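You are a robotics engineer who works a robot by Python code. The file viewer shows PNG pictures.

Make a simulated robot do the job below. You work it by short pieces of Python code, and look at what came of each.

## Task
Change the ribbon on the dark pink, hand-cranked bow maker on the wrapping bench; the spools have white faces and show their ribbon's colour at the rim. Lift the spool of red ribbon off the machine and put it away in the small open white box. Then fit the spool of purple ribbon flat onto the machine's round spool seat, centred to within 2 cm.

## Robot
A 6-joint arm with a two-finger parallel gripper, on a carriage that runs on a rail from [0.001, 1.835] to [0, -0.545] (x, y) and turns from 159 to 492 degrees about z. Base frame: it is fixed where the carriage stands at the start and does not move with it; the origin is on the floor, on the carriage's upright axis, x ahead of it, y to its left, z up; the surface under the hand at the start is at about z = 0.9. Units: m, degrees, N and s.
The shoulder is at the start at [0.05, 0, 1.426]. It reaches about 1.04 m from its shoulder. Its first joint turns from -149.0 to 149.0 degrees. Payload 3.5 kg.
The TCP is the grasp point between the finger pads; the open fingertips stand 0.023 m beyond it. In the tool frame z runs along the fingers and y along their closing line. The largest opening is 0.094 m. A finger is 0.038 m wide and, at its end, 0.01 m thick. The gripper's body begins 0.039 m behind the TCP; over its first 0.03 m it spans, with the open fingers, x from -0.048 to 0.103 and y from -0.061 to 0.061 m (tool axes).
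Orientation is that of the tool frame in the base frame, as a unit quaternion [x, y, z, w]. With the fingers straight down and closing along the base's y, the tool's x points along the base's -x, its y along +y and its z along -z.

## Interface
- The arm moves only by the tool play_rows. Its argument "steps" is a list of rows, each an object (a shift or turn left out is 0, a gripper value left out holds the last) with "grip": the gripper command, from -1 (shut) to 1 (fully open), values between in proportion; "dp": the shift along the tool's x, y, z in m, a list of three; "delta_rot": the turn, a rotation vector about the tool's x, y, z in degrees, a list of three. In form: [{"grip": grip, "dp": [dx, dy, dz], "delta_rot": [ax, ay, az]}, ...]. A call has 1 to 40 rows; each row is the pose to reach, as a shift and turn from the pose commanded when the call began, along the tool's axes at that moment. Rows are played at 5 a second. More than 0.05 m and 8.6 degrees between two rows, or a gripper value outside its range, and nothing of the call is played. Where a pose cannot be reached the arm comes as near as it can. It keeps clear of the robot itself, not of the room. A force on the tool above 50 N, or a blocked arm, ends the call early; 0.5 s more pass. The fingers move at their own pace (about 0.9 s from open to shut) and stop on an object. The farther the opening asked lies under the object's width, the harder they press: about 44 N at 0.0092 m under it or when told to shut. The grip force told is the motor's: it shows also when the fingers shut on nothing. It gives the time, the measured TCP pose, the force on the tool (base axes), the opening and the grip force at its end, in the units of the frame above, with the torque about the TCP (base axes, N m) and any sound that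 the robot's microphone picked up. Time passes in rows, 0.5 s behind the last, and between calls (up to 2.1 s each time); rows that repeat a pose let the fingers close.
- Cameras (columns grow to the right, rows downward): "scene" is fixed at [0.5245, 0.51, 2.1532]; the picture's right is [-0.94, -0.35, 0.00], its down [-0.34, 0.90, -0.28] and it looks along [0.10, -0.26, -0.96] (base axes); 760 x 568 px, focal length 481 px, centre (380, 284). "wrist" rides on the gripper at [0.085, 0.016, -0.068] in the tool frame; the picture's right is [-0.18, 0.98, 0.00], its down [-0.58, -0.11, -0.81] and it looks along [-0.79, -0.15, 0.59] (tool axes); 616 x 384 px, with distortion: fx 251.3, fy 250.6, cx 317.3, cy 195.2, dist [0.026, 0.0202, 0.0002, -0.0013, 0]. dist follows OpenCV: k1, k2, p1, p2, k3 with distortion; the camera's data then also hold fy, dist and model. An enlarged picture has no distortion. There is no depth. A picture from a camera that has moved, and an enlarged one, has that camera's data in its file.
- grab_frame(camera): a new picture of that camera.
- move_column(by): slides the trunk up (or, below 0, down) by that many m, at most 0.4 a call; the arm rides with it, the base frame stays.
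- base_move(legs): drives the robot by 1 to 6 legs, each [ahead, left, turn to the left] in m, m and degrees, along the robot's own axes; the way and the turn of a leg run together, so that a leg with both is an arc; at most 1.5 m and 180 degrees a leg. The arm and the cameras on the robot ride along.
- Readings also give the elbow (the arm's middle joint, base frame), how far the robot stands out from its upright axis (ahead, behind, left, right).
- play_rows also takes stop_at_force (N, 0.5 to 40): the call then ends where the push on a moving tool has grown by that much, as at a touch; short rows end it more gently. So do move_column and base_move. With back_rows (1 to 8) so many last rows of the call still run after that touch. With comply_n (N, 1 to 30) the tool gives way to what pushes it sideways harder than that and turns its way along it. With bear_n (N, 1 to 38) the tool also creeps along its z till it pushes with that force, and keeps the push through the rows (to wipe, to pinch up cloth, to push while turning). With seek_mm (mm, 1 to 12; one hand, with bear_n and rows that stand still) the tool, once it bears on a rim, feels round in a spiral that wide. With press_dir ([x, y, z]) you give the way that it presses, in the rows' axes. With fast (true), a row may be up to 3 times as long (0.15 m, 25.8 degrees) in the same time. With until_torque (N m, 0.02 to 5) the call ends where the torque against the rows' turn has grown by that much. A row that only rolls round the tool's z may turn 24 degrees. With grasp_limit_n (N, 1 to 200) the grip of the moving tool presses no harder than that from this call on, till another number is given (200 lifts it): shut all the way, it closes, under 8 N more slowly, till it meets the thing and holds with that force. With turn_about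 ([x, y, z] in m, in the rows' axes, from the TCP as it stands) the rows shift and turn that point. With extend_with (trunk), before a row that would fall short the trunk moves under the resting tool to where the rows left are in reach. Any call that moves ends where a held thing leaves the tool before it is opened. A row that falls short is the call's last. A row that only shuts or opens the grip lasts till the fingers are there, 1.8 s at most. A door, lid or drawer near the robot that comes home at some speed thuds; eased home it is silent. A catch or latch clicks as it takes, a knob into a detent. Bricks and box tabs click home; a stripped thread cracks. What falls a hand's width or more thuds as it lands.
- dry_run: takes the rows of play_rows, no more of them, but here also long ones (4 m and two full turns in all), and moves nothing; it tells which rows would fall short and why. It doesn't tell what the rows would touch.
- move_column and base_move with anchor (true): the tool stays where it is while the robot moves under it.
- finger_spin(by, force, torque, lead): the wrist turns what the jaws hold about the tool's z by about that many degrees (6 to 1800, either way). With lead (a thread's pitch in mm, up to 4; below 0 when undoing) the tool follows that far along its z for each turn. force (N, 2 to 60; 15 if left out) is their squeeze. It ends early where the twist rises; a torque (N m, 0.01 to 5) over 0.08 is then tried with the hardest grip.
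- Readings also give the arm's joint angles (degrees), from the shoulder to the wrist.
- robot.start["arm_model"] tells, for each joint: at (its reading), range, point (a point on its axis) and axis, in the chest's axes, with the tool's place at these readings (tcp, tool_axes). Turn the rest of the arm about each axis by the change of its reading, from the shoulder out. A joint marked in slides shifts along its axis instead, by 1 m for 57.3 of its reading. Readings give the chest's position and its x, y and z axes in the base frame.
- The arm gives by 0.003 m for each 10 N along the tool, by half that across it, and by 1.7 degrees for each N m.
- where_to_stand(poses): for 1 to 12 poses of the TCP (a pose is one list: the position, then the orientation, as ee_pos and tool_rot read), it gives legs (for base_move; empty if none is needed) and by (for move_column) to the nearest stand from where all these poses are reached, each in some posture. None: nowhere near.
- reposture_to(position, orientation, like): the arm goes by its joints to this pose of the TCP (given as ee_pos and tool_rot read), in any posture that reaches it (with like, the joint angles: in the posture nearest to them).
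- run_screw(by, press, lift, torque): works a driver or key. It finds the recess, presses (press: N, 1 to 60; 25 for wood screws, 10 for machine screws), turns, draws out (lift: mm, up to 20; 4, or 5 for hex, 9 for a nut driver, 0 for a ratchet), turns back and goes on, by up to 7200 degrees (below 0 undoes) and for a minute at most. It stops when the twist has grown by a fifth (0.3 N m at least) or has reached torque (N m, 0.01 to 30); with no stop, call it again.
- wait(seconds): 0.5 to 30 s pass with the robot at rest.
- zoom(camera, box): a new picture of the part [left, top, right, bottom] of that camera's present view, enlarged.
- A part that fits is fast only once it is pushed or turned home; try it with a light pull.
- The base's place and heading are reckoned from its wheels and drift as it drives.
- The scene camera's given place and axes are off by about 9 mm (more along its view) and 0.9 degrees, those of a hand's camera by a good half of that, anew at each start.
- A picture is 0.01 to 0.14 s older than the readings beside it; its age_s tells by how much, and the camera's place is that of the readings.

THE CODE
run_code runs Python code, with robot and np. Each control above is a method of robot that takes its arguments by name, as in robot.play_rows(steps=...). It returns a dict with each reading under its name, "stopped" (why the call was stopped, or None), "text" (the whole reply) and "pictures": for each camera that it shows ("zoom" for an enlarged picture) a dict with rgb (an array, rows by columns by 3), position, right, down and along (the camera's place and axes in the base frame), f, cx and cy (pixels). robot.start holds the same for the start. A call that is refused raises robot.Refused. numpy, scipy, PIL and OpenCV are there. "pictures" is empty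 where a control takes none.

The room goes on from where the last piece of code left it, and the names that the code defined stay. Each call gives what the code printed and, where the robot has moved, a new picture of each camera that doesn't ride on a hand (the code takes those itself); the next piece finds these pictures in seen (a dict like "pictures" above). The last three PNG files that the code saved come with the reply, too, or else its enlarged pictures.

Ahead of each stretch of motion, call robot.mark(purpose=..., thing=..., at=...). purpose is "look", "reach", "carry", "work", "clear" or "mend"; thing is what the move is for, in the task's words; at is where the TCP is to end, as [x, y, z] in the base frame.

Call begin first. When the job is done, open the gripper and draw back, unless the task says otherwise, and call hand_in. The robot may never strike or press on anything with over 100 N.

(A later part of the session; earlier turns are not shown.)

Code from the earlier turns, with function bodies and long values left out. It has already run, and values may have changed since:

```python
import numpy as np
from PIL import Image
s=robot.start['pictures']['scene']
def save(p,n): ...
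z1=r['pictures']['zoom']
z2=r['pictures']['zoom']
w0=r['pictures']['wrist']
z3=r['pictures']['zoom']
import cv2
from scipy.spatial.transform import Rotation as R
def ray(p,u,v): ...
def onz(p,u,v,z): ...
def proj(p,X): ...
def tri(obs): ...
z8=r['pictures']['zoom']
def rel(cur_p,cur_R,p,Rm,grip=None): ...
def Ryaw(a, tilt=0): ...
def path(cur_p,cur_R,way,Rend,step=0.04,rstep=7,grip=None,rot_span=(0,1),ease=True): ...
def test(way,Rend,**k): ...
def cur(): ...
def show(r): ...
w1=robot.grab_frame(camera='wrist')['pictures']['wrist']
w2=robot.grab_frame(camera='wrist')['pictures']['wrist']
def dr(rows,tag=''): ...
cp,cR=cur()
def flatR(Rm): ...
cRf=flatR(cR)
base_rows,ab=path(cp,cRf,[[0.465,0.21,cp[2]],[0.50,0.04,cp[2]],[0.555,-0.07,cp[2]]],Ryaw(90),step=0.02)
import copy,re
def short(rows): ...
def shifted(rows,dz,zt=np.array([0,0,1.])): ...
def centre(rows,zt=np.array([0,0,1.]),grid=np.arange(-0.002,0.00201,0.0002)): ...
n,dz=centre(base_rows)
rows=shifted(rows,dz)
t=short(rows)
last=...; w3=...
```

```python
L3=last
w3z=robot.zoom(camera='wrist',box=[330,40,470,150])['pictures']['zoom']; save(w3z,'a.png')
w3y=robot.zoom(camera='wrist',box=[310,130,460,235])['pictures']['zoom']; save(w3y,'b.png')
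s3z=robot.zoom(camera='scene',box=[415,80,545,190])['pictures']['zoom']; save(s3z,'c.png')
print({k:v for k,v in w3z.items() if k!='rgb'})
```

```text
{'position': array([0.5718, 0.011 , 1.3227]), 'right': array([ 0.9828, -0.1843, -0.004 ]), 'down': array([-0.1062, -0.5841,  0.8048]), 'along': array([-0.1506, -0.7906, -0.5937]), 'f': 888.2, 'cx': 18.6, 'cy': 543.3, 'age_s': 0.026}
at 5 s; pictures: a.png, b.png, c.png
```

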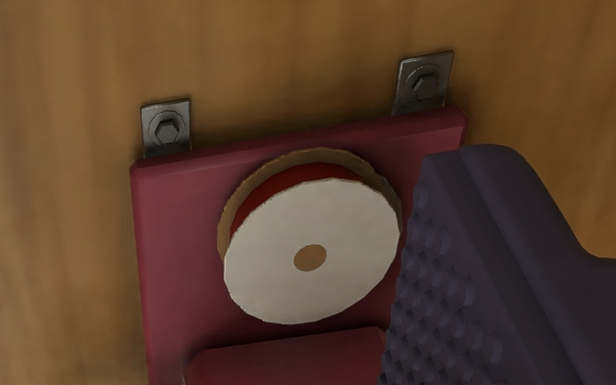

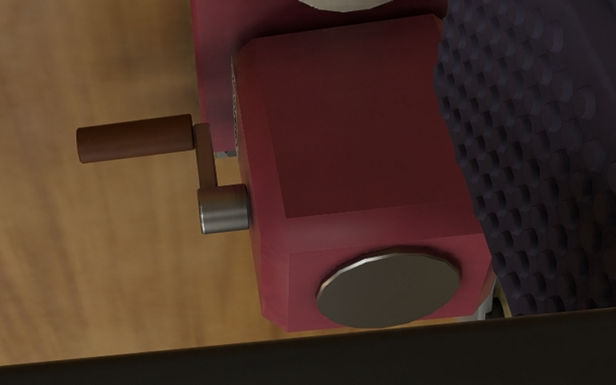

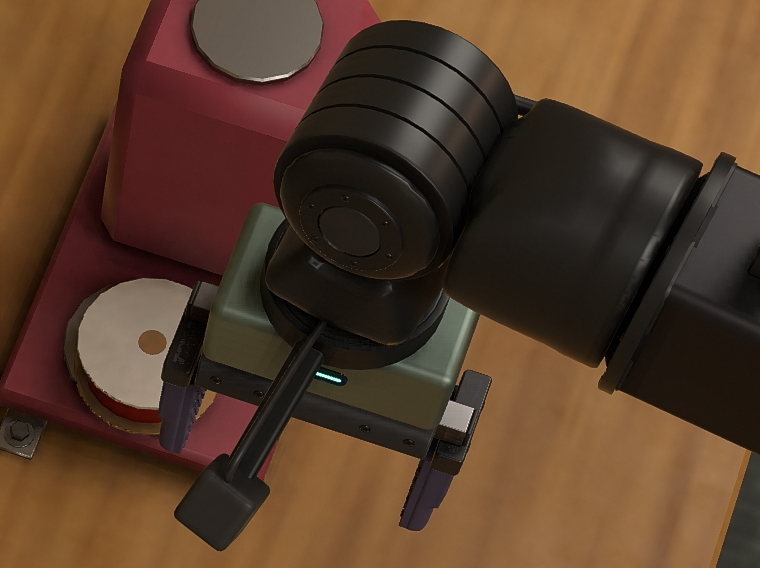

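```python
def crop(p,box,k=6):
    im=Image.fromarray(np.asarray(p['rgb']).astype('uint8')).crop(box); return im.resize((im.width*k,im.height*k),Image.BICUBIC)
crop(w1,(160,20,380,200),5).save('a.png'); crop(w2,(200,15,420,200),5).save('b.png')
s6=robot.zoom(camera='scene',box=[290,215,450,350])['pictures']['zoom']; save(s6,'c.png')
def T(p,Rq): return np.array(p),R.from_quat(Rq)
pp,RR=T(L3['ee_pos'],L3['tool_rot'])
for q in [(0.019,-0.047,0.023),(-0.019,-0.047,0.023),(0.019,0.047,0.023),(-0.019,0.047,0.023),(0,0,0)]:
    print(q,proj(w3,pp+RR.apply(q)),proj(s3z,pp+RR.apply(q)))
```

```text
(0.019, -0.047, 0.023) [207.1054 129.4435] [377.0958 470.0762]
(-0.019, -0.047, 0.023) [242.6807 181.9825] [404.3859 394.5022]
(0.019, 0.047, 0.023) [425.3922  95.0571] [162.8824 399.0412]
(-0.019, 0.047, 0.023) [413.3091 161.2372] [191.9694 324.8373]
(0, 0, 0) [317.3997 183.3788] [292.6623 366.6879]
at 5 s; pictures: a.png, b.png, c.png
```

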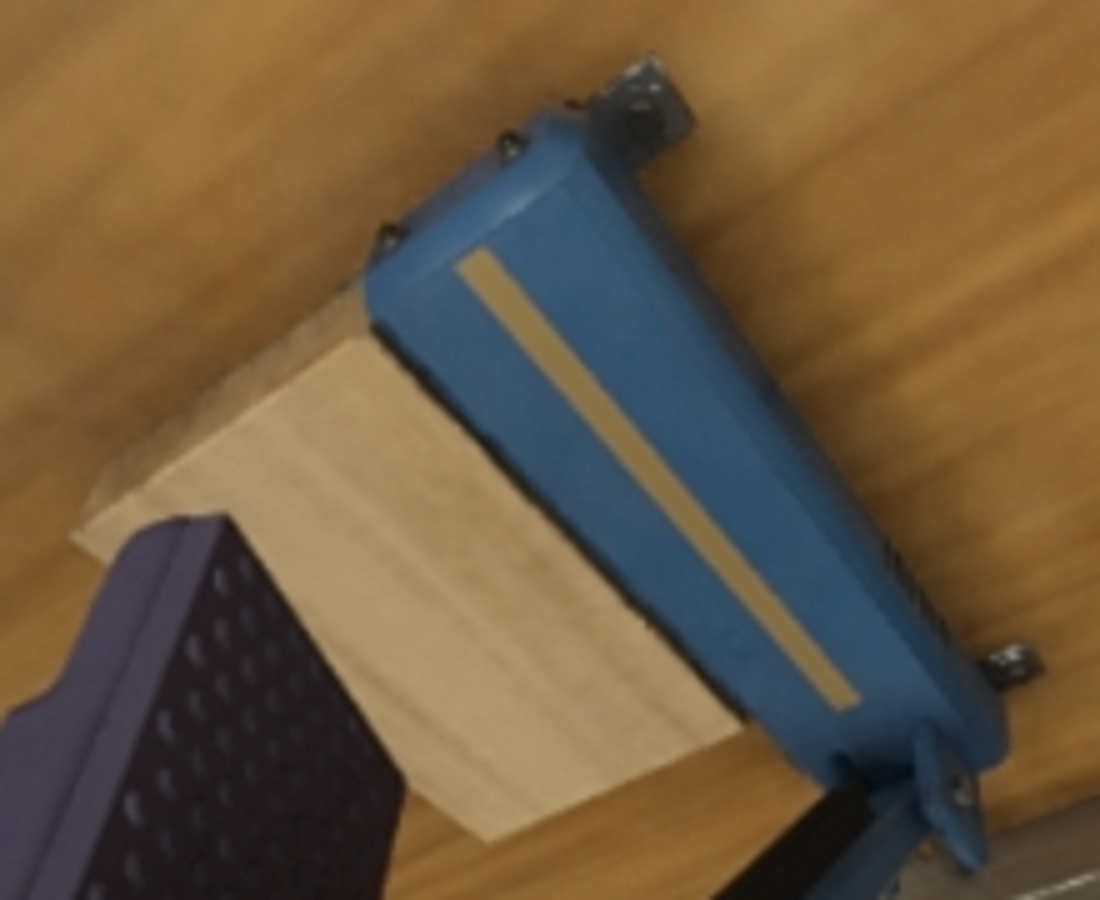

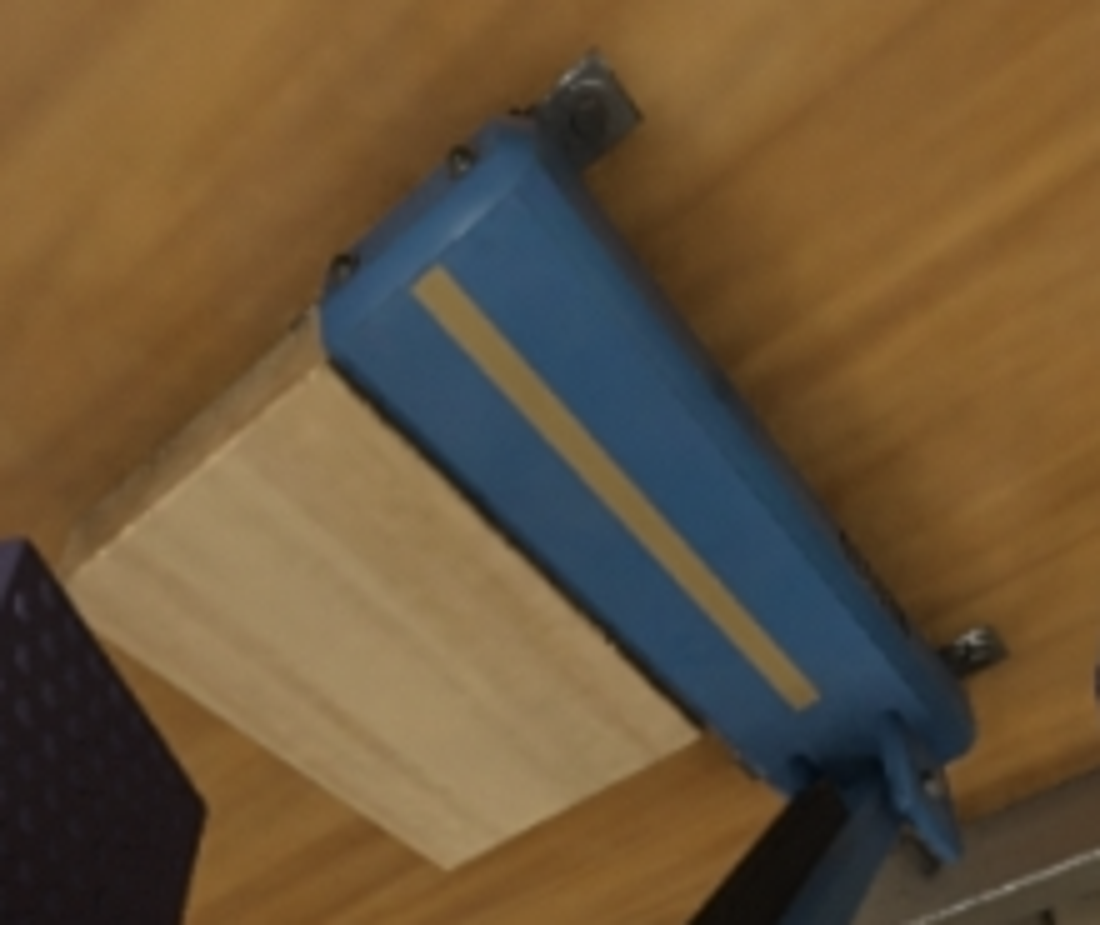

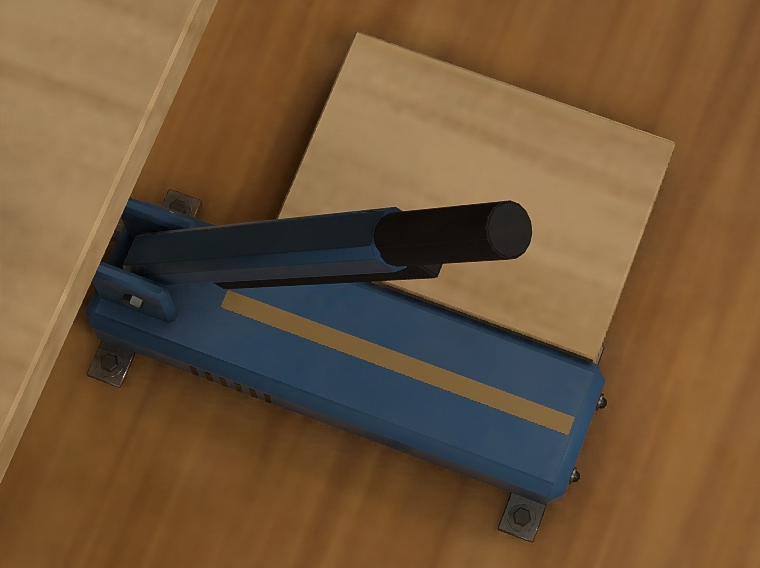

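```python
from scipy.optimize import least_squares
def cp5(u,v,x0,y0,k=5): return (x0+(u+.5)/k-.5,y0+(v+.5)/k-.5)
A=lambda u,v:(w1,)+cp5(u,v,160,20); B=lambda u,v:(w2,)+cp5(u,v,200,15)
def iswrist(p): return p['position'][2]<2.0
def corr(p,x):
    e=x[0:6] if iswrist(p) else x[6:12]
    M=np.array([p['right'],p['down'],p['along']],float).T
    U,_,Vt=np.linalg.svd(M);M=U@Vt
    q=dict(p);q['position']=np.array(p['position'])+M@e[3:6]
    M2=M@R.from_rotvec(e[0:3]).as_matrix();q['right'],q['down'],q['along']=M2.T
    return q
LM={'boltA':[(z1,353,509),(w3z,167,130)],'boltB':[(z1,184,453),(w3z,424,82)],
 'red':[(z1,296.5,377),(w3z,310,258)],'cap':[(z1,385.5,108),(w3y,389,290)],'crank':[(z1,579,305),(w3y,80,145)],
 'tcorner':[(z1,430,212),(w3y,286,218)],
 'bc1':[(s6,358,32),(z8,221,111),A(490,843),B(450,870)],'bc2':[(s6,675,143),A(72,540)],
 'bc3':[(s6,596,360),A(368,333),B(326,364)],
 't1':[(s6,575,418),A(453,266),B(411,291)],'t2':[(s6,569,435),A(485,247),B(439,265)],
 't3':[(s6,221,307),A(861,700),B(821,697)],
 'sb1':[(s6,521,516),A(642,118),B(586,113)],'sb2':[(s6,110,361),(z8,566,97),A(1012,665),B(972,648)],
 'sbc':[(s6,534,541),A(654,53),B(594,48)],
 'card':[(z2,254,106),(w0,420,97),(w1,556,63)]}
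pp3,RR3=T(L3['ee_pos'],L3['tool_rot'])
FIX=[(w3,pp3+RR3.apply((0.019,-0.047,0.023)),205,123,2.),(w3,pp3+RR3.apply((-0.019,-0.047,0.023)),241,176,2.),
     (w3,pp3+RR3.apply((0.019,0.047,0.023)),433,86,2.),(w3,pp3+RR3.apply((-0.019,0.047,0.023)),419,150,2.),
     (s3z,pp3+RR3.apply((0.019,-0.047,0.023)),400,526,5.),(s3z,pp3+RR3.apply((0.019,0.047,0.023)),180,452,5.)]
def BA(LM,FIX,extra=None,verbose=True):
    names=list(LM);x0=np.r_[np.zeros(12),np.concatenate([tri(LM[n])[0] for n in names])]
    def res(x):
        r=list(x[0:3]/np.radians(.5))+list(x[3:6]/.004)+list(x[6:9]/np.radians(.8))+list(x[9:12]/.009)
        X={n:x[12+3*i:15+3*i] for i,n in enumerate(names)}
        for n in names:
            for p,u,v in LM[n]:
                sg=p['f']*(0.003 if iswrist(p) else 0.0007)
                r+=list((proj(corr(p,x),X[n])-[u,v])/sg)
        for p,P,u,v,sg in FIX: r+=list((proj(corr(p,x),P)-[u,v])/sg)
        if extra: r+=list(extra(X))
        return np.array(r)
    o=least_squares(res,x0,loss='soft_l1',x_scale=0.01);x=o.x
    C=np.linalg.inv(o.jac.T@o.jac);sd=np.sqrt(np.diag(C))
    X={n:x[12+3*i:15+3*i] for i,n in enumerate(names)}
    if verbose:
        print('cost',o.cost,'wrist',np.degrees(x[:3]),x[3:6],'scene',np.degrees(x[6:9]),x[9:12])
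        for i,n in enumerate(names): print(n,X[n],sd[12+3*i:15+3*i],[np.round((proj(corr(p,x),X[n])-[u,v])*251/p['f']*(1 if iswrist(p) else 1.9),1).tolist() for p,u,v in LM[n]])
        print([np.round(proj(corr(p,x),P)-[u,v],1).tolist() for p,P,u,v,sg in FIX])
    return x[:12],X
ex=lambda X:[(X['boltA'][2]-X['boltB'][2])/.0005,(X['sb1'][2]-X['sb2'][2])/.0005,(X['sb1'][2]-X['boltA'][2])/.001,(X['card'][2]-X['sbc'][2]+.002)/.001,(X['bc1'][2]-X['bc2'][2])/.0005,(X['bc1'][2]-X['bc3'][2])/.0005,(X['t1'][2]-X['t3'][2])/.0005]
cal,X=BA(LM,FIX,ex)
```

```text
cost 14.783141545399028 wrist [-0.3608  0.4579  0.2612] [-0.002   0.0016  0.0038] scene [ 1.0652 -0.1967 -0.1886] [-0.0035 -0.0034  0.0046]
boltA [ 0.601  -0.239   0.8944] [0.0018 0.0027 0.0038] [[0.0, -0.1], [0.0, -0.2]]
boltB [ 0.7224 -0.2382  0.8944] [0.0023 0.0029 0.0038] [[-0.2, 0.1], [-0.4, 0.2]]
red [ 0.6631 -0.2845  0.9515] [0.0028 0.0089 0.0121] [[0.1, -0.1], [0.2, -0.3]]
cap [ 0.661  -0.4058  1.0708] [0.0021 0.005  0.0044] [[-0.1, -0.0], [-0.3, 0.1]]
crank [ 0.5059 -0.4067  0.9464] [0.002  0.0075 0.0085] [[0.0, 0.0], [0.0, 0.0]]
tcorner [ 0.6126 -0.3549  1.0561] [0.0018 0.0053 0.0051] [[0.1, 0.0], [0.3, -0.1]]
bc1 [0.7683 0.0073 0.9429] [0.0021 0.0023 0.0032] [[-0.0, 0.1], [-0.1, 0.3], [-0.0, -0.4], [-0.4, 0.6]]
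bc2 [0.5505 0.0066 0.9429] [0.0014 0.0018 0.0032] [[0.0, -0.1], [0.2, -0.3]]
bc3 [0.5499 0.1606 0.9429] [0.0013 0.0014 0.0032] [[-0.1, 0.0], [0.1, -0.8], [-0.2, 0.8]]
t1 [0.5494 0.1995 0.9428] [0.0013 0.0016 0.0033] [[0.1, -0.1], [0.8, -0.5], [-0.1, 0.3]]
t2 [0.5493 0.2114 0.9436] [0.0014 0.0019 0.0048] [[-0.0, 0.0], [0.1, -0.7], [-0.1, 0.8]]
t3 [0.7795 0.2113 0.9428] [0.0022 0.002  0.0033] [[0.1, -0.1], [0.3, -0.5], [0.2, 0.5]]
sb1 [0.5607 0.259  0.8943] [0.0016 0.0014 0.0037] [[0.0, -0.1], [0.4, -1.4], [-0.1, 0.9]]
sb2 [0.8424 0.259  0.8942] [0.0027 0.002  0.0037] [[-0.0, 0.1], [-0.3, 0.0], [0.1, -0.4], [-0.0, 1.1]]
sbc [0.5473 0.273  0.9015] [0.0015 0.0015 0.0036] [[0.0, 0.2], [-0.3, -0.3], [0.1, 1.3]]
card [0.8244 0.6048 0.8996] [0.0028 0.0025 0.0035] [[-0.1, -0.1], [-0.2, 0.0], [0.1, -0.6]]
[[-0.1, -1.0], [1.0, 1.4], [-0.4, -1.4], [-1.1, 5.0], [-3.6, -0.4], [1.8, 2.2]]
at 5 s; pictures: none, as the robot has not moved
```

```python
def white_contour(p,seed,sat=70,val=110):
    im=np.asarray(p['rgb']).astype('uint8');hsv=cv2.cvtColor(cv2.GaussianBlur(im,(3,3),0),cv2.COLOR_RGB2HSV)
    m=((hsv[...,1]<sat)&(hsv[...,2]>val)).astype('uint8')
    m=cv2.morphologyEx(m,cv2.MORPH_OPEN,np.ones((3,3),'uint8'))
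    n,lab=cv2.connectedComponents(m);k=lab[seed[1],seed[0]];assert k>0
    c=max(cv2.findContours((lab==k).astype('uint8'),cv2.RETR_EXTERNAL,cv2.CHAIN_APPROX_NONE)[0],key=len)[:,0,:].astype(float)
    d=c-c.mean(0);return c+0.5*d/np.linalg.norm(d,axis=1)[:,None]
def circ(P):
    o=least_squares(lambda x:(np.linalg.norm(P[:,:2]-x[:2],axis=1)-x[2])/.0004,[*P[:,:2].mean(0),.04],loss='soft_l1');return o.x,np.std(o.fun)*.0004
def cfit(p,c,z): 
    q=corr(p,cal);return circ(np.array([onz(q,u,v,z) for u,v in c[::3]]))
cs_=white_contour(z1,(270,360));cw=white_contour(w3z,(270,280),val=80);cpu=white_contour(z2,(480,160))
for z in (0.94,0.95,0.96,0.97): print(z,cfit(z1,cs_,z),cfit(w3z,cw,z))
for z in (0.925,0.93,0.935): print('purple',z,cfit(z2,cpu,z))
# bottom flange edge points
for z in (0.915,0.92,0.925,0.93):
    print('bottom',z,cfit(z1,np.repeat([(231,398),(239,426),(255,443),(275,453),(298,455),(322,450),(341,437),(353,418)],3,0),z),cfit(w3z,np.repeat([(218,235),(226,203),(247,178),(278,157),(312,147),(345,150),(372,164)],3,0),z))
zc=corr(z2,cal)
for z in (0.99,1.0,1.01): print(z,np.array([onz(zc,*q,z) for q in [(224,184),(428,284),(323,521),(112,415)]]))
print(np.array([onz(zc,*q,.9) for q in [(263,179),(454,270),(357,490)]]))
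```

```text
0.94 (array([ 0.6648, -0.2917,  0.0419]), np.float64(0.00026385998631183025)) (array([ 0.6653, -0.2936,  0.0428]), np.float64(0.00024448213716271204))
0.95 (array([ 0.6636, -0.2851,  0.0416]), np.float64(0.0002616788313197414)) (array([ 0.6628, -0.2857,  0.0417]), np.float64(0.00023807804315904076))
0.96 (array([ 0.6625, -0.2785,  0.0412]), np.float64(0.00025949767488557643)) (array([ 0.6603, -0.2778,  0.0406]), np.float64(0.0002316739650132798))
0.97 (array([ 0.6614, -0.2719,  0.0409]), np.float64(0.00025731651696590975)) (array([ 0.6578, -0.27  ,  0.0395]), np.float64(0.00022526990374690384))
purple 0.925 (array([0.6468, 0.5806, 0.0416]), np.float64(0.00023411203940421386))
purple 0.93 (array([0.6463, 0.5803, 0.0414]), np.float64(0.0002331557333862786))
purple 0.935 (array([0.6458, 0.58  , 0.0412]), np.float64(0.00023219943377132083))
bottom 0.915 (array([ 0.6636, -0.2901,  0.0418]), np.float64(0.00016924985336429815)) (array([ 0.6655, -0.2915,  0.0426]), np.float64(0.00023955769225580866))
bottom 0.92 (array([ 0.663 , -0.2869,  0.0417]), np.float64(0.00016856275752452082)) (array([ 0.6644, -0.2878,  0.0421]), np.float64(0.00023655054468777248))
bottom 0.925 (array([ 0.6625, -0.2837,  0.0415]), np.float64(0.00016787568543507448)) (array([ 0.6632, -0.2842,  0.0415]), np.float64(0.00023354627295928536))
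bottom 0.93 (array([ 0.662 , -0.2804,  0.0413]), np.float64(0.00016718863707621594)) (array([ 0.662 , -0.2805,  0.041 ]), np.float64(0.00023054484743048636))
0.99 [[0.8004 0.6453 0.99  ]
 [0.6628 0.6528 0.99  ]
 [0.6681 0.7905 0.99  ]
 [0.8062 0.7839 0.99  ]]
1.0 [[0.7981 0.6441 1.    ]
 [0.6616 0.6516 1.    ]
 [0.6669 0.7881 1.    ]
 [0.8038 0.7815 1.    ]]
1.01 [[0.7957 0.6429 1.01  ]
 [0.6605 0.6503 1.01  ]
 [0.6657 0.7856 1.01  ]
 [0.8014 0.7791 1.01  ]]
[[0.799  0.6441 0.9   ]
 [0.6609 0.6505 0.9   ]
 [0.6664 0.7892 0.9   ]]
at 5 s; pictures: none, as the robot has not moved
```

```python
sc=corr(s,cal)
def onx(p,u,v,x):
    d=ray(p,u,v); o=np.array(p['position']); return o+d*(x-o[0])/d[0]
W0=corr(w0,cal);W3=corr(w3,cal)
print('bench back edge',onz(W0,330,159,.9),onz(W0,580,122,.9),onz(W3,560,128,.9))
for xw in (0.88,0.9,0.92,0.95):
    a=onx(sc,274,0,xw);b=onx(sc,170,187,xw);c=onx(sc,70,365,xw)
    print(xw,a,b,c,'front',onz(sc,425,5,a[2]),onz(sc,172,567,a[2]), 'diam',np.linalg.norm(onz(corr(z3,cal),167,376,a[2]+.04)-onz(corr(z3,cal),409,376,a[2]+.04)))
crop(w0,(500,90,616,384),3).save('a.png');crop(w2,(480,60,616,384),3).save('b.png');crop(w3,(480,40,616,384),3).save('c.png')
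```

```text
bench back edge [0.9542 0.4185 0.9   ] [0.949  0.9211 0.9   ] [ 0.9945 -0.4256  0.9   ]
0.88 [0.88   0.0135 1.6203] [0.88   0.3266 1.6143] [0.88   0.5625 1.6114] front [ 0.6773 -0.0537  1.6203] [0.6758 0.6958 1.6203] diam 0.06026053549442503
0.9 [ 0.9    -0.0146  1.5901] [0.9    0.3163 1.5837] [0.9    0.5657 1.5807] front [ 0.6857 -0.0857  1.5901] [0.6841 0.7066 1.5901] diam 0.06397891803507838
0.92 [ 0.92   -0.0428  1.5599] [0.92   0.306  1.5532] [0.92   0.5689 1.55  ] front [ 0.6941 -0.1177  1.5599] [0.6925 0.7174 1.5599] diam 0.0676973005757316
0.95 [ 0.95   -0.085   1.5146] [0.95   0.2905 1.5074] [0.95   0.5736 1.5039] front [ 0.7068 -0.1657  1.5146] [0.705  0.7335 1.5146] diam 0.07327487438671156
at 5 s; pictures: a.png, b.png, c.png
```

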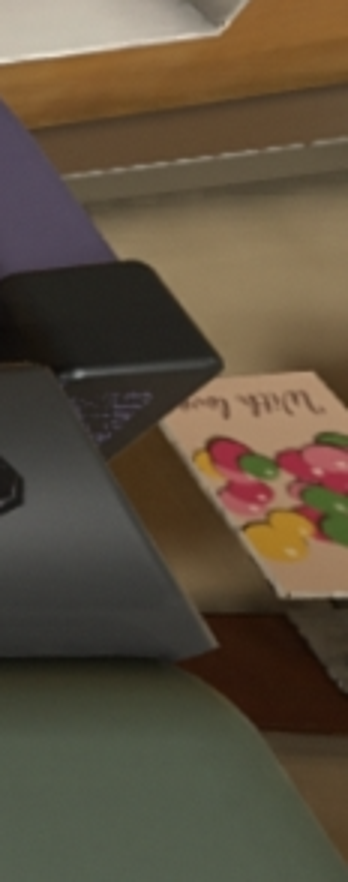

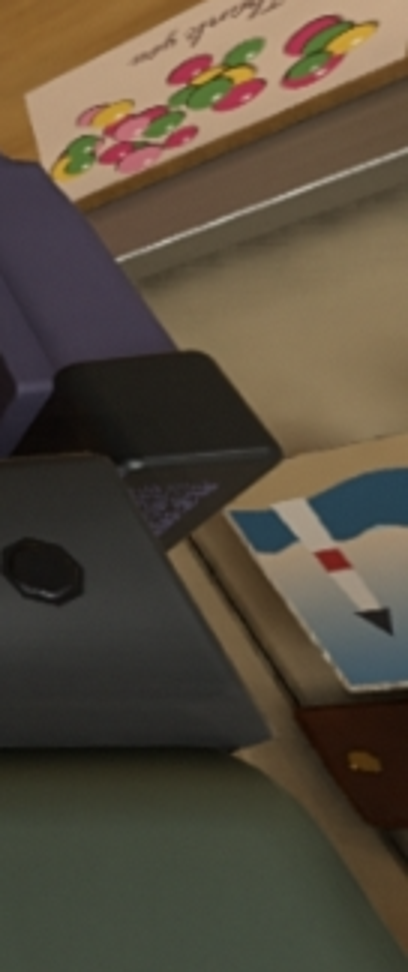

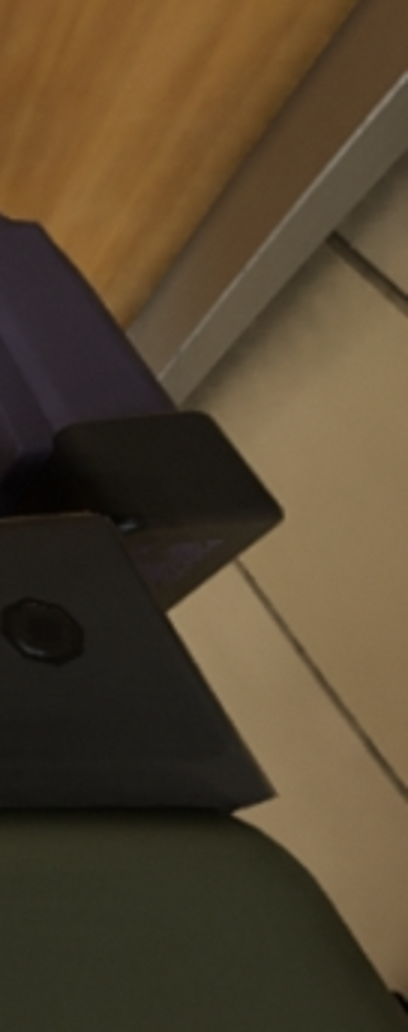

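```python
robot.mark(purpose='reach',thing='spool of red ribbon',at=[0.663,-0.285,0.95])
last=robot.move_column(by=-0.234); print(last['text']); L4=last
w4=robot.grab_frame(camera='wrist')['pictures']['wrist']; save(w4,'a.png')
def hmove(way,yaw,step=0.034,grip=None,go=True,rot_span=(0,1),**kw):
    global last
    cp,cR=cur();cRf=flatR(cR)
    if yaw is None: Rend=cRf
    else: Rend=Ryaw(yaw)
    rows,ab=path(cp,cRf,[[w[0],w[1],cp[2]] for w in way],Rend,step=step,grip=grip,rot_span=rot_span)
    n,dz=centre(rows);print('rows',len(rows),'window',n,round(dz,5))
    if n<3: print('no window');return None
    if abs(dz)<0.00025: dz=0
    rows=shifted(rows,dz)
    if go:
        last=robot.play_rows(steps=rows,**kw);print(last['text'])
    return rows
if last['stopped'] is None:
    hmove([[0.663,-0.285]],90); L5=last
    w5=robot.grab_frame(camera='wrist')['pictures']['wrist']; save(w5,'b.png')
```

```text
clock: 8.4
ee_pos: [0.556, -0.0726, 1.0202]
tool_rot: [0.707, 0.707, 0.0, 0.0]
wrist_force: [0.0, -0.2, 0.1]
moment: [0.03, 0.02, -0.03]
width: 0.094
gripper_force: 0.1
joint angles: [8.2, 0.0, 2.2, 4.1, 0.0, -90.1, 81.8]
elbow: [0.4561, -0.0589, 1.1884]
trunk travel left (down, up): [-0.717, 0.253]
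robot x, y, heading: [-0.0023, -0.0006, -0.1]
stands out: [0.617, 0.287, 2.045, 0.755]
chest position: [0.0001, -0.0004, 1.1918]
chest axes: [[1.0, 0.0, 0.0], [0.0, 1.0, 0.0], [0.0, 0.0, 1.0]]
.ooooooooooooooo.....
rows 9 window 15 -0.0004
clock: 10.6
ee_pos: [0.6596, -0.2854, 1.02]
tool_rot: [0.707, 0.707, 0.0, 0.0]
wrist_force: [0.2, 0.2, 0.4]
moment: [-0.01, -0.02, 0.0]
width: 0.094
gripper_force: 0.0
joint angles: [25.1, 0.0, 7.0, 8.8, 0.0, -90.1, 65.0]
elbow: [0.5702, -0.2437, 1.1924]
joints allow a turn about the tool's z of: [100.0, -230.0]
trunk travel left (down, up): [-0.717, 0.253]
robot x, y, heading: [-0.0023, -0.0006, -0.1]
stands out: [0.722, 0.287, 2.045, 0.755]
chest position: [0.0001, -0.0003, 1.1923]
chest axes: [[1.0, 0.0, 0.0], [0.0, 1.0, 0.0], [0.0, 0.0, 1.0]]
at 11 s; pictures: scene, a.png, b.png
```

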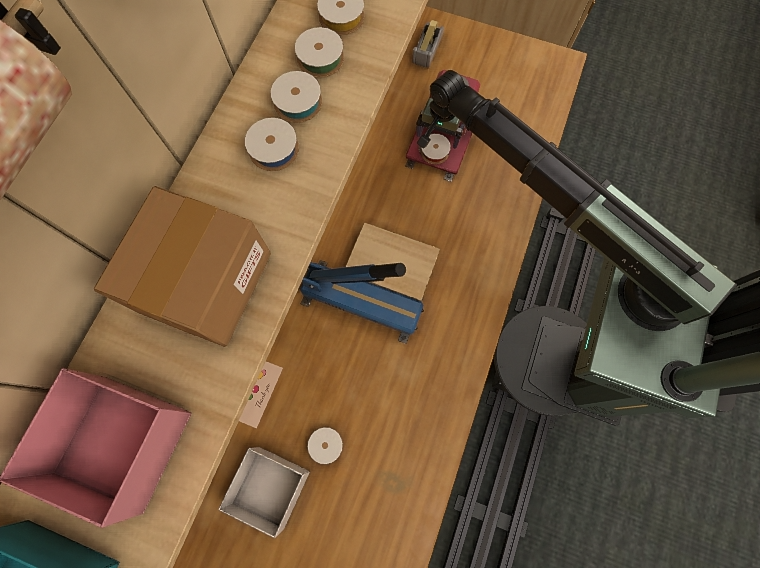

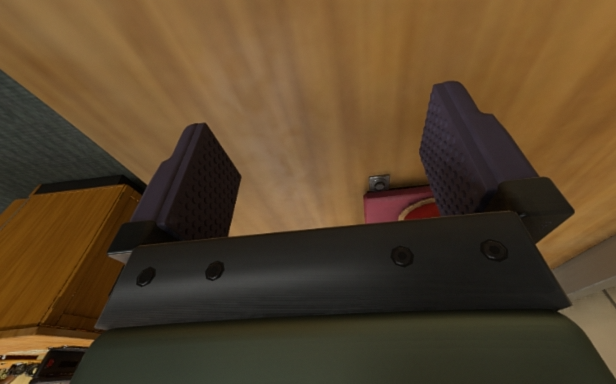

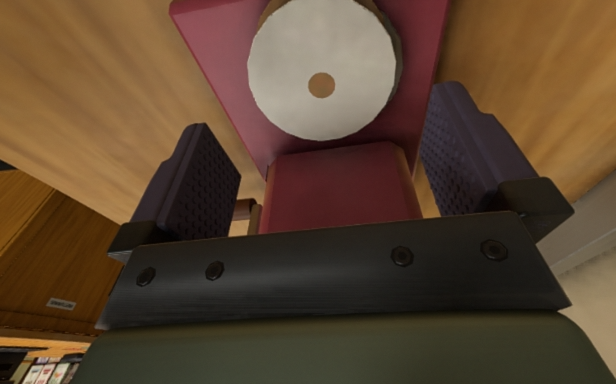

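```python
w5z=robot.zoom(camera='wrist',box=[200,0,440,170])['pictures']['zoom']; save(w5z,'a.png')
s5z=robot.zoom(camera='scene',box=[390,70,500,190])['pictures']['zoom']; save(s5z,'b.png')
crop(w4,(350,160,450,230),8).save('c.png')
def hole(p,seed,r=40):
    im=np.asarray(p['rgb']).astype('uint8');hsv=cv2.cvtColor(cv2.GaussianBlur(im,(3,3),0),cv2.COLOR_RGB2HSV)
    m=(hsv[...,1]>85).astype('uint8');n,lab=cv2.connectedComponents(m);k=lab[seed[1],seed[0]]
    yy,xx=np.nonzero(lab==k);return xx.mean(),yy.mean(),len(xx)
h5=hole(w5,(321,85));print(h5,hole(w3z,(310,258)),hole(z1,(296,377)),hole(z2,(512,172)))
LM['red']=[(z1,296.5,377),(w3z,310,258),(w5,h5[0],h5[1])]
cal,X=BA(LM,FIX,ex)
c5=white_contour(w5,(300,60),val=80);c5=c5[c5[:,1]>2]
for z in (0.945,0.95,0.955): print(z,cfit(w5,c5,z),cfit(z1,cs_,z))
print(last['ee_pos'])
```

```text
(np.float64(321.28), np.float64(84.93904761904761), 525) (np.float64(309.8655589123867), np.float64(257.53625377643505), 662) (np.float64(296.25888324873097), np.float64(376.55837563451774), 394) (np.float64(512.1510934393638), np.float64(171.9562624254473), 503)
cost 15.109819457930534 wrist [-0.2311  0.5286  0.2105] [-0.0022  0.0019  0.0039] scene [ 0.9714 -0.2398 -0.2637] [-0.0025 -0.0048  0.0051]
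boltA [ 0.6013 -0.2382  0.8939] [0.0015 0.0024 0.0037] [[0.0, -0.1], [-0.0, -0.3]]
boltB [ 0.7226 -0.2372  0.8939] [0.002  0.0025 0.0037] [[-0.2, 0.0], [-0.5, 0.1]]
red [ 0.6633 -0.282   0.9528] [0.0007 0.0035 0.0058] [[0.1, 0.0], [0.3, -0.6], [-0.0, 0.1]]
cap [ 0.6614 -0.4043  1.0707] [0.0018 0.0044 0.0043] [[-0.1, -0.0], [-0.3, 0.1]]
crank [ 0.5066 -0.4053  0.9465] [0.0016 0.0073 0.0085] [[0.0, 0.0], [0.0, 0.0]]
tcorner [ 0.613  -0.3533  1.0563] [0.0015 0.0048 0.0051] [[0.1, 0.0], [0.3, -0.1]]
bc1 [0.7681 0.0082 0.9425] [0.0019 0.002  0.003 ] [[-0.0, 0.1], [-0.0, 0.2], [-0.0, -0.3], [-0.4, 0.7]]
bc2 [0.5505 0.0071 0.9425] [0.0013 0.0017 0.0031] [[0.0, -0.1], [0.2, -0.3]]
bc3 [0.5496 0.161  0.9425] [0.0012 0.0013 0.0031] [[-0.1, 0.0], [0.1, -0.8], [-0.3, 0.8]]
t1 [0.5491 0.1998 0.9423] [0.0012 0.0015 0.0032] [[0.1, -0.1], [0.8, -0.5], [-0.2, 0.2]]
t2 [0.549  0.2118 0.9434] [0.0013 0.0018 0.0048] [[-0.0, 0.0], [0.1, -0.7], [-0.1, 0.8]]
t3 [0.7791 0.212  0.9423] [0.002  0.0017 0.0032] [[0.1, -0.1], [0.3, -0.5], [0.2, 0.6]]
sb1 [0.5603 0.2594 0.8938] [0.0014 0.0013 0.0036] [[0.0, -0.1], [0.4, -1.5], [-0.1, 0.9]]
sb2 [0.842  0.2598 0.8937] [0.0025 0.0017 0.0035] [[0.0, 0.1], [-0.2, 0.0], [0.1, -0.3], [-0.1, 1.2]]
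sbc [0.5469 0.2734 0.9011] [0.0013 0.0014 0.0035] [[0.0, 0.2], [-0.3, -0.3], [0.1, 1.3]]
card [0.8236 0.6055 0.8992] [0.0026 0.0021 0.0034] [[-0.1, -0.1], [-0.0, 0.0], [0.0, -0.5]]
[[-0.1, -1.4], [0.9, 1.4], [-0.3, -1.5], [-1.1, 5.1], [-3.0, -1.0], [2.4, 1.2]]
0.945 (array([ 0.6624, -0.2866,  0.0429]), np.float64(0.0002988932094589424)) (array([ 0.6645, -0.287 ,  0.0417]), np.float64(0.0002643213737579386))
0.95 (array([ 0.6629, -0.2837,  0.0414]), np.float64(0.0002882879797283482)) (array([ 0.6639, -0.2837,  0.0415]), np.float64(0.00026322423637623586))
0.955 (array([ 0.6633, -0.2808,  0.0398]), np.float64(0.0002776866541009428)) (array([ 0.6633, -0.2804,  0.0413]), np.float64(0.0002621270983882642))
[0.6596, -0.2854, 1.02]
at 11 s; pictures: a.png, b.png, c.png
```

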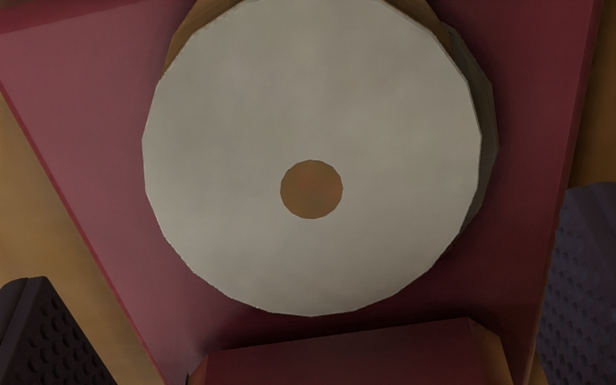

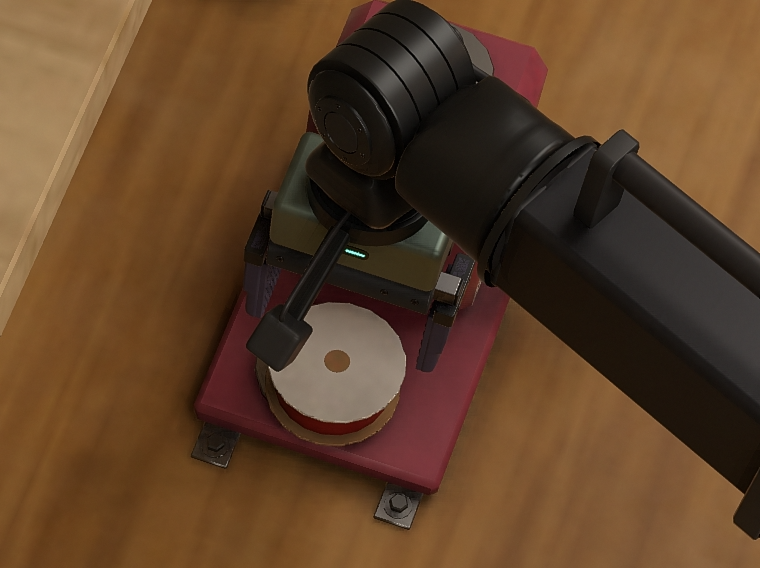

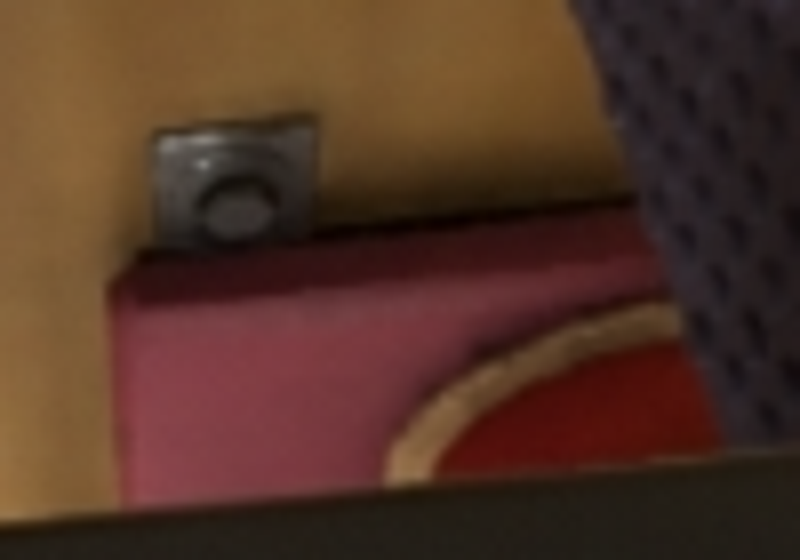

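```python
c8=lambda u,v:(w4,)+cp5(u,v,350,160,8)
LM['boltA'].append(c8(238,210))
LM['tabA1']=[(w3z,141,105),c8(153,130),(s5z,409,529)]
LM['tabA2']=[(w3z,189,98),c8(319,114),(s5z,374,516)]
pp5,RR5=T(L5['ee_pos'],L5['tool_rot'])
cal,X=BA(LM,FIX,ex)
for q in [(0.019,-0.047,0.023),(0.019,0.047,0.023)]: print(proj(corr(s5z,cal),pp5+RR5.apply(q)))
for z in (0.947,0.95,0.953): print(z,cfit(w5,c5,z),cfit(z1,cs_,z))
```

```text
cost 19.74042308465036 wrist [-0.3016  0.5402  0.1759] [-0.0023  0.0019  0.0035] scene [ 1.0502 -0.1194 -0.3331] [-0.0046 -0.003   0.0063]
boltA [ 0.6009 -0.236   0.8994] [0.0011 0.0024 0.0036] [[0.1, -0.3], [0.1, 0.0], [-0.2, -2.9]]
boltB [ 0.7211 -0.2342  0.8994] [0.0017 0.0024 0.0036] [[-0.1, 0.0], [-0.2, 0.1]]
red [ 0.6632 -0.2818  0.9531] [0.0007 0.0032 0.0053] [[0.0, 0.1], [0.3, -0.7], [-0.0, 0.2]]
cap [ 0.6614 -0.4038  1.0715] [0.0017 0.0042 0.0041] [[-0.1, -0.0], [-0.2, 0.1]]
crank [ 0.5065 -0.4058  0.9468] [0.0015 0.007  0.0082] [[0.0, 0.0], [0.0, 0.0]]
tcorner [ 0.613  -0.3529  1.0571] [0.0015 0.0046 0.0049] [[0.1, 0.0], [0.3, -0.1]]
bc1 [0.7675 0.009  0.9441] [0.0017 0.002  0.0029] [[-0.1, 0.1], [-0.2, 0.1], [-0.0, -0.3], [-0.4, 0.7]]
bc2 [0.5502 0.0077 0.9441] [0.0012 0.0017 0.0029] [[-0.0, -0.1], [0.1, -0.3]]
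bc3 [0.5493 0.1614 0.9441] [0.0011 0.0013 0.0029] [[-0.1, 0.1], [-0.0, -0.8], [-0.3, 0.8]]
t1 [0.5487 0.2001 0.9441] [0.0011 0.0015 0.0032] [[0.1, -0.1], [0.7, -0.5], [-0.2, 0.3]]
t2 [0.5486 0.2121 0.9452] [0.0012 0.0018 0.0048] [[-0.0, 0.0], [0.0, -0.7], [-0.1, 0.8]]
t3 [0.7781 0.2124 0.9441] [0.0019 0.0017 0.0032] [[0.1, -0.1], [0.3, -0.5], [0.2, 0.6]]
sb1 [0.5594 0.2601 0.8988] [0.0013 0.0013 0.0034] [[0.1, -0.0], [0.4, -1.0], [-0.0, 1.3]]
sb2 [0.8394 0.2607 0.8987] [0.0023 0.0017 0.0034] [[0.1, 0.2], [-0.5, 0.3], [0.3, 0.1], [0.2, 1.6]]
sbc [0.5463 0.2736 0.9034] [0.0012 0.0013 0.0035] [[0.0, 0.2], [-0.4, -0.3], [0.1, 1.3]]
card [0.8219 0.6046 0.9015] [0.0025 0.002  0.0034] [[-0.1, -0.2], [-0.1, -0.2], [0.2, -0.4]]
tabA1 [ 0.589  -0.2216  0.8984] [0.001  0.0023 0.0027] [[-0.1, 0.0], [0.1, -0.0], [0.0, 0.0]]
tabA2 [ 0.6121 -0.2222  0.8987] [0.0011 0.0023 0.0027] [[0.1, -0.0], [-0.2, 0.1], [-0.1, -0.0]]
[[0.5, -1.4], [1.2, 1.2], [-0.4, -1.1], [-1.2, 5.1], [-2.2, -1.6], [3.1, 0.3]]
[418.8583 367.0016]
[266.4735 316.878 ]
0.947 (array([ 0.6625, -0.2854,  0.0424]), np.float64(0.00029163705184802514)) (array([ 0.6641, -0.286 ,  0.0416]), np.float64(0.0002595091105023341))
0.95 (array([ 0.6627, -0.2836,  0.0415]), np.float64(0.0002853482386140372)) (array([ 0.6638, -0.284 ,  0.0415]), np.float64(0.0002588608883286275))
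0.953 (array([ 0.663 , -0.2819,  0.0405]), np.float64(0.00027906082021452507)) (array([ 0.6634, -0.282 ,  0.0414]), np.float64(0.00025821266600881517))
at 11 s; pictures: none, as the robot has not moved
```

```python
hmove([[0.6627,-0.284]],90)
last=robot.move_column(by=0.952-1.020,stop_at_force=6); print(last['text']); L6=last
w6=robot.grab_frame(camera='wrist')['pictures']['wrist']; save(w6,'a.png')
s6z=robot.zoom(camera='scene',box=[395,100,485,190])['pictures']['zoom']; save(s6z,'b.png')
```

```text
ooooooooooooooooooooo
rows 2 window 21 0.0
clock: 11.3
ee_pos: [0.6663, -0.2835, 1.0208]
tool_rot: [0.707, 0.707, -0.001, -0.001]
wrist_force: [0.4, -0.9, -0.2]
moment: [0.01, 0.0, 0.02]
width: 0.094
gripper_force: 0.1
joint angles: [24.7, 0.0, 7.1, 8.9, -0.1, -90.1, 65.3]
elbow: [0.5725, -0.2403, 1.192]
joints allow a turn about the tool's z of: [100.0, -230.0]
trunk travel left (down, up): [-0.717, 0.253]
robot x, y, heading: [-0.0023, -0.0006, -0.1]
stands out: [0.727, 0.287, 2.045, 0.755]
chest position: [0.0002, -0.0003, 1.1923]
chest axes: [[1.0, 0.0, -0.0001], [0.0, 1.0, -0.0001], [0.0001, 0.0001, 1.0]]
clock: 16.0
ee_pos: [0.6661, -0.2834, 0.9524]
tool_rot: [0.707, 0.707, 0.0, 0.0]
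wrist_force: [-0.2, 0.2, 0.8]
moment: [-0.02, 0.02, 0.01]
width: 0.094
gripper_force: 0.0
joint angles: [24.7, 0.0, 7.1, 8.8, -0.1, -90.1, 65.3]
elbow: [0.575, -0.2424, 1.1233]
trunk travel left (down, up): [-0.649, 0.321]
robot x, y, heading: [-0.0023, -0.0006, -0.1]
stands out: [0.726, 0.287, 2.045, 0.755]
chest position: [-0.0, 0.0004, 1.126]
chest axes: [[1.0, 0.0, 0.0], [0.0, 1.0, 0.0], [0.0, 0.0, 1.0]]
at 16 s; pictures: scene, a.png, b.png
```

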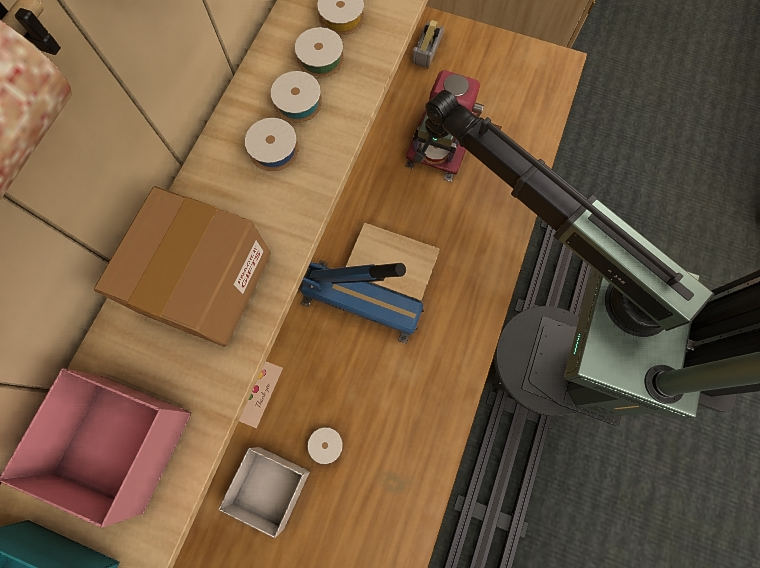

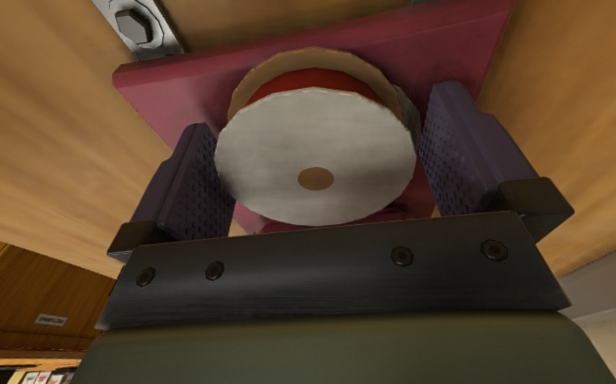

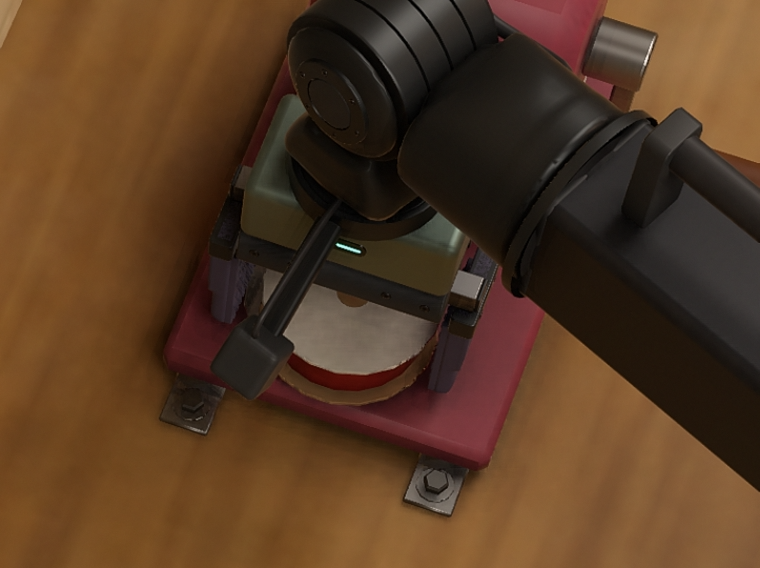

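```python
h6=hole(w6,(315,179));c6=white_contour(w6,(300,130),val=70)
for z in (0.947,0.95,0.953): print(z,onz(corr(w6,cal),h6[0],h6[1],z),cfit(w6,c6[(c6[:,0]>235)&(c6[:,0]<395)],z))
robot.mark(purpose='reach',thing='spool of red ribbon',at=[0.666,-0.283,0.952])
last=robot.play_rows(steps=[{'grip':-1}],grasp_limit_n=20); print(last['text']); L7=last
w7=robot.grab_frame(camera='wrist')['pictures']['wrist']; save(w7,'a.png')
```

```text
0.947 [ 0.662  -0.2868  0.947 ] (array([ 0.6577, -0.2851,  0.0419]), np.float64(0.007740558897119103))
0.95 [ 0.6627 -0.2833  0.95  ] (array([ 0.6584, -0.2816,  0.0401]), np.float64(0.0074057195899928105))
0.953 [ 0.6633 -0.2798  0.953 ] (array([ 0.6592, -0.2781,  0.0384]), np.float64(0.007072266039509404))
clock: 17.4
ee_pos: [0.6661, -0.2834, 0.9525]
tool_rot: [0.707, 0.707, -0.001, -0.001]
wrist_force: [0.4, 0.0, -0.2]
mean force: [-0.05, -0.02, -0.15]
moment: [0.05, -0.01, -0.05]
width: 0.0819
gripper_force: 17.2
joint angles: [24.7, 0.0, 7.1, 8.8, -0.1, -90.1, 65.3]
elbow: [0.575, -0.2424, 1.1233]
joints allow a turn about the tool's z of: [100.0, -230.0]
trunk travel left (down, up): [-0.649, 0.321]
robot x, y, heading: [-0.0023, -0.0006, -0.1]
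stands out: [0.721, 0.287, 2.045, 0.755]
chest position: [-0.0, 0.0004, 1.126]
chest axes: [[1.0, 0.0, 0.0], [0.0, 1.0, 0.0], [0.0, 0.0, 1.0]]
at 17 s; pictures: scene, a.png
```

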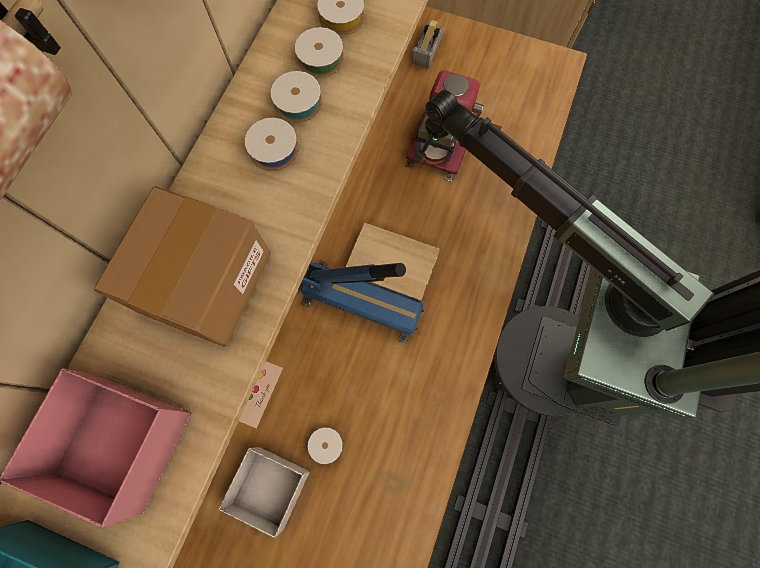

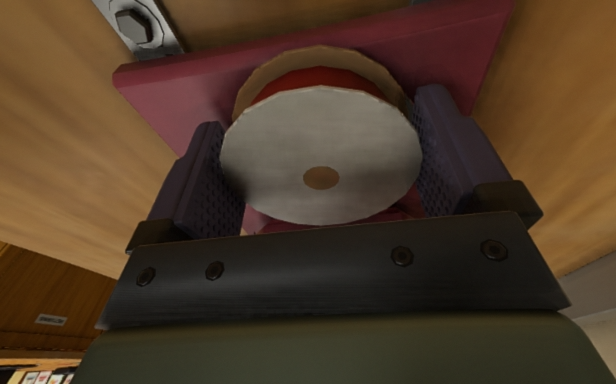

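```python
robot.mark(purpose='carry',thing='spool of red ribbon',at=[0.733,0.716,0.935])
last=robot.move_column(by=0.11); show(last); L8=last
w8=robot.grab_frame(camera='wrist')['pictures']['wrist']; save(w8,'a.png')
if last['stopped'] is None and last['width']>0.078:
    hmove([[0.535,-0.09],[0.47,0.075]],90); L9=last
    s9z=robot.zoom(camera='scene',box=[390,100,490,190])['pictures']['zoom']; save(s9z,'b.png')
    w9=robot.grab_frame(camera='wrist')['pictures']['wrist']; save(w9,'c.png')
```

```text
{'stopped': None, 'clock': 19.0, 'ee_pos': [0.6647, -0.2837, 1.0637], 'tool_rot': [0.707, 0.707, 0.0, 0.0], 'wrist_force': [-0.5, 0.9, 0.7], 'width': 0.0819, 'gripper_force': 17.2, 'joint angles': [24.7, 0.0, 7.1, 8.8, 0.0, -90.1, 65.3], 'robot x, y, heading': [-0.0023, -0.0006, -0.1]}
......oooooooooo.....
rows 15 window 10 0.0001
clock: 19.9
ee_pos: [0.6266, -0.2303, 1.0617]
tool_rot: [0.707, 0.707, 0.0, 0.0]
wrist_force: [0.2, -0.5, -0.8]
moment: [0.01, 0.01, 0.01]
width: 0.0819
gripper_force: 16.7
joint angles: [21.8, 0.0, 5.5, 7.2, -0.1, -90.1, 68.2]
elbow: [0.5321, -0.1944, 1.2356]
out of reach, approached as far as the arm can: row 3 (row 3: the arm can't take that pose from this posture; short by 0.011 m and 0.0 degrees)
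joints allow a turn about the tool's z of: [100.0, -240.0]
trunk travel left (down, up): [-0.759, 0.211]
robot x, y, heading: [-0.0023, -0.0006, -0.1]
stands out: [0.681, 0.287, 2.045, 0.755]
chest position: [-0.0004, 0.0006, 1.2352]
chest axes: [[1.0, 0.0, -0.0001], [0.0, 1.0, 0.0001], [0.0001, -0.0001, 1.0]]
at 20 s; pictures: scene, a.png, b.png, c.png
```

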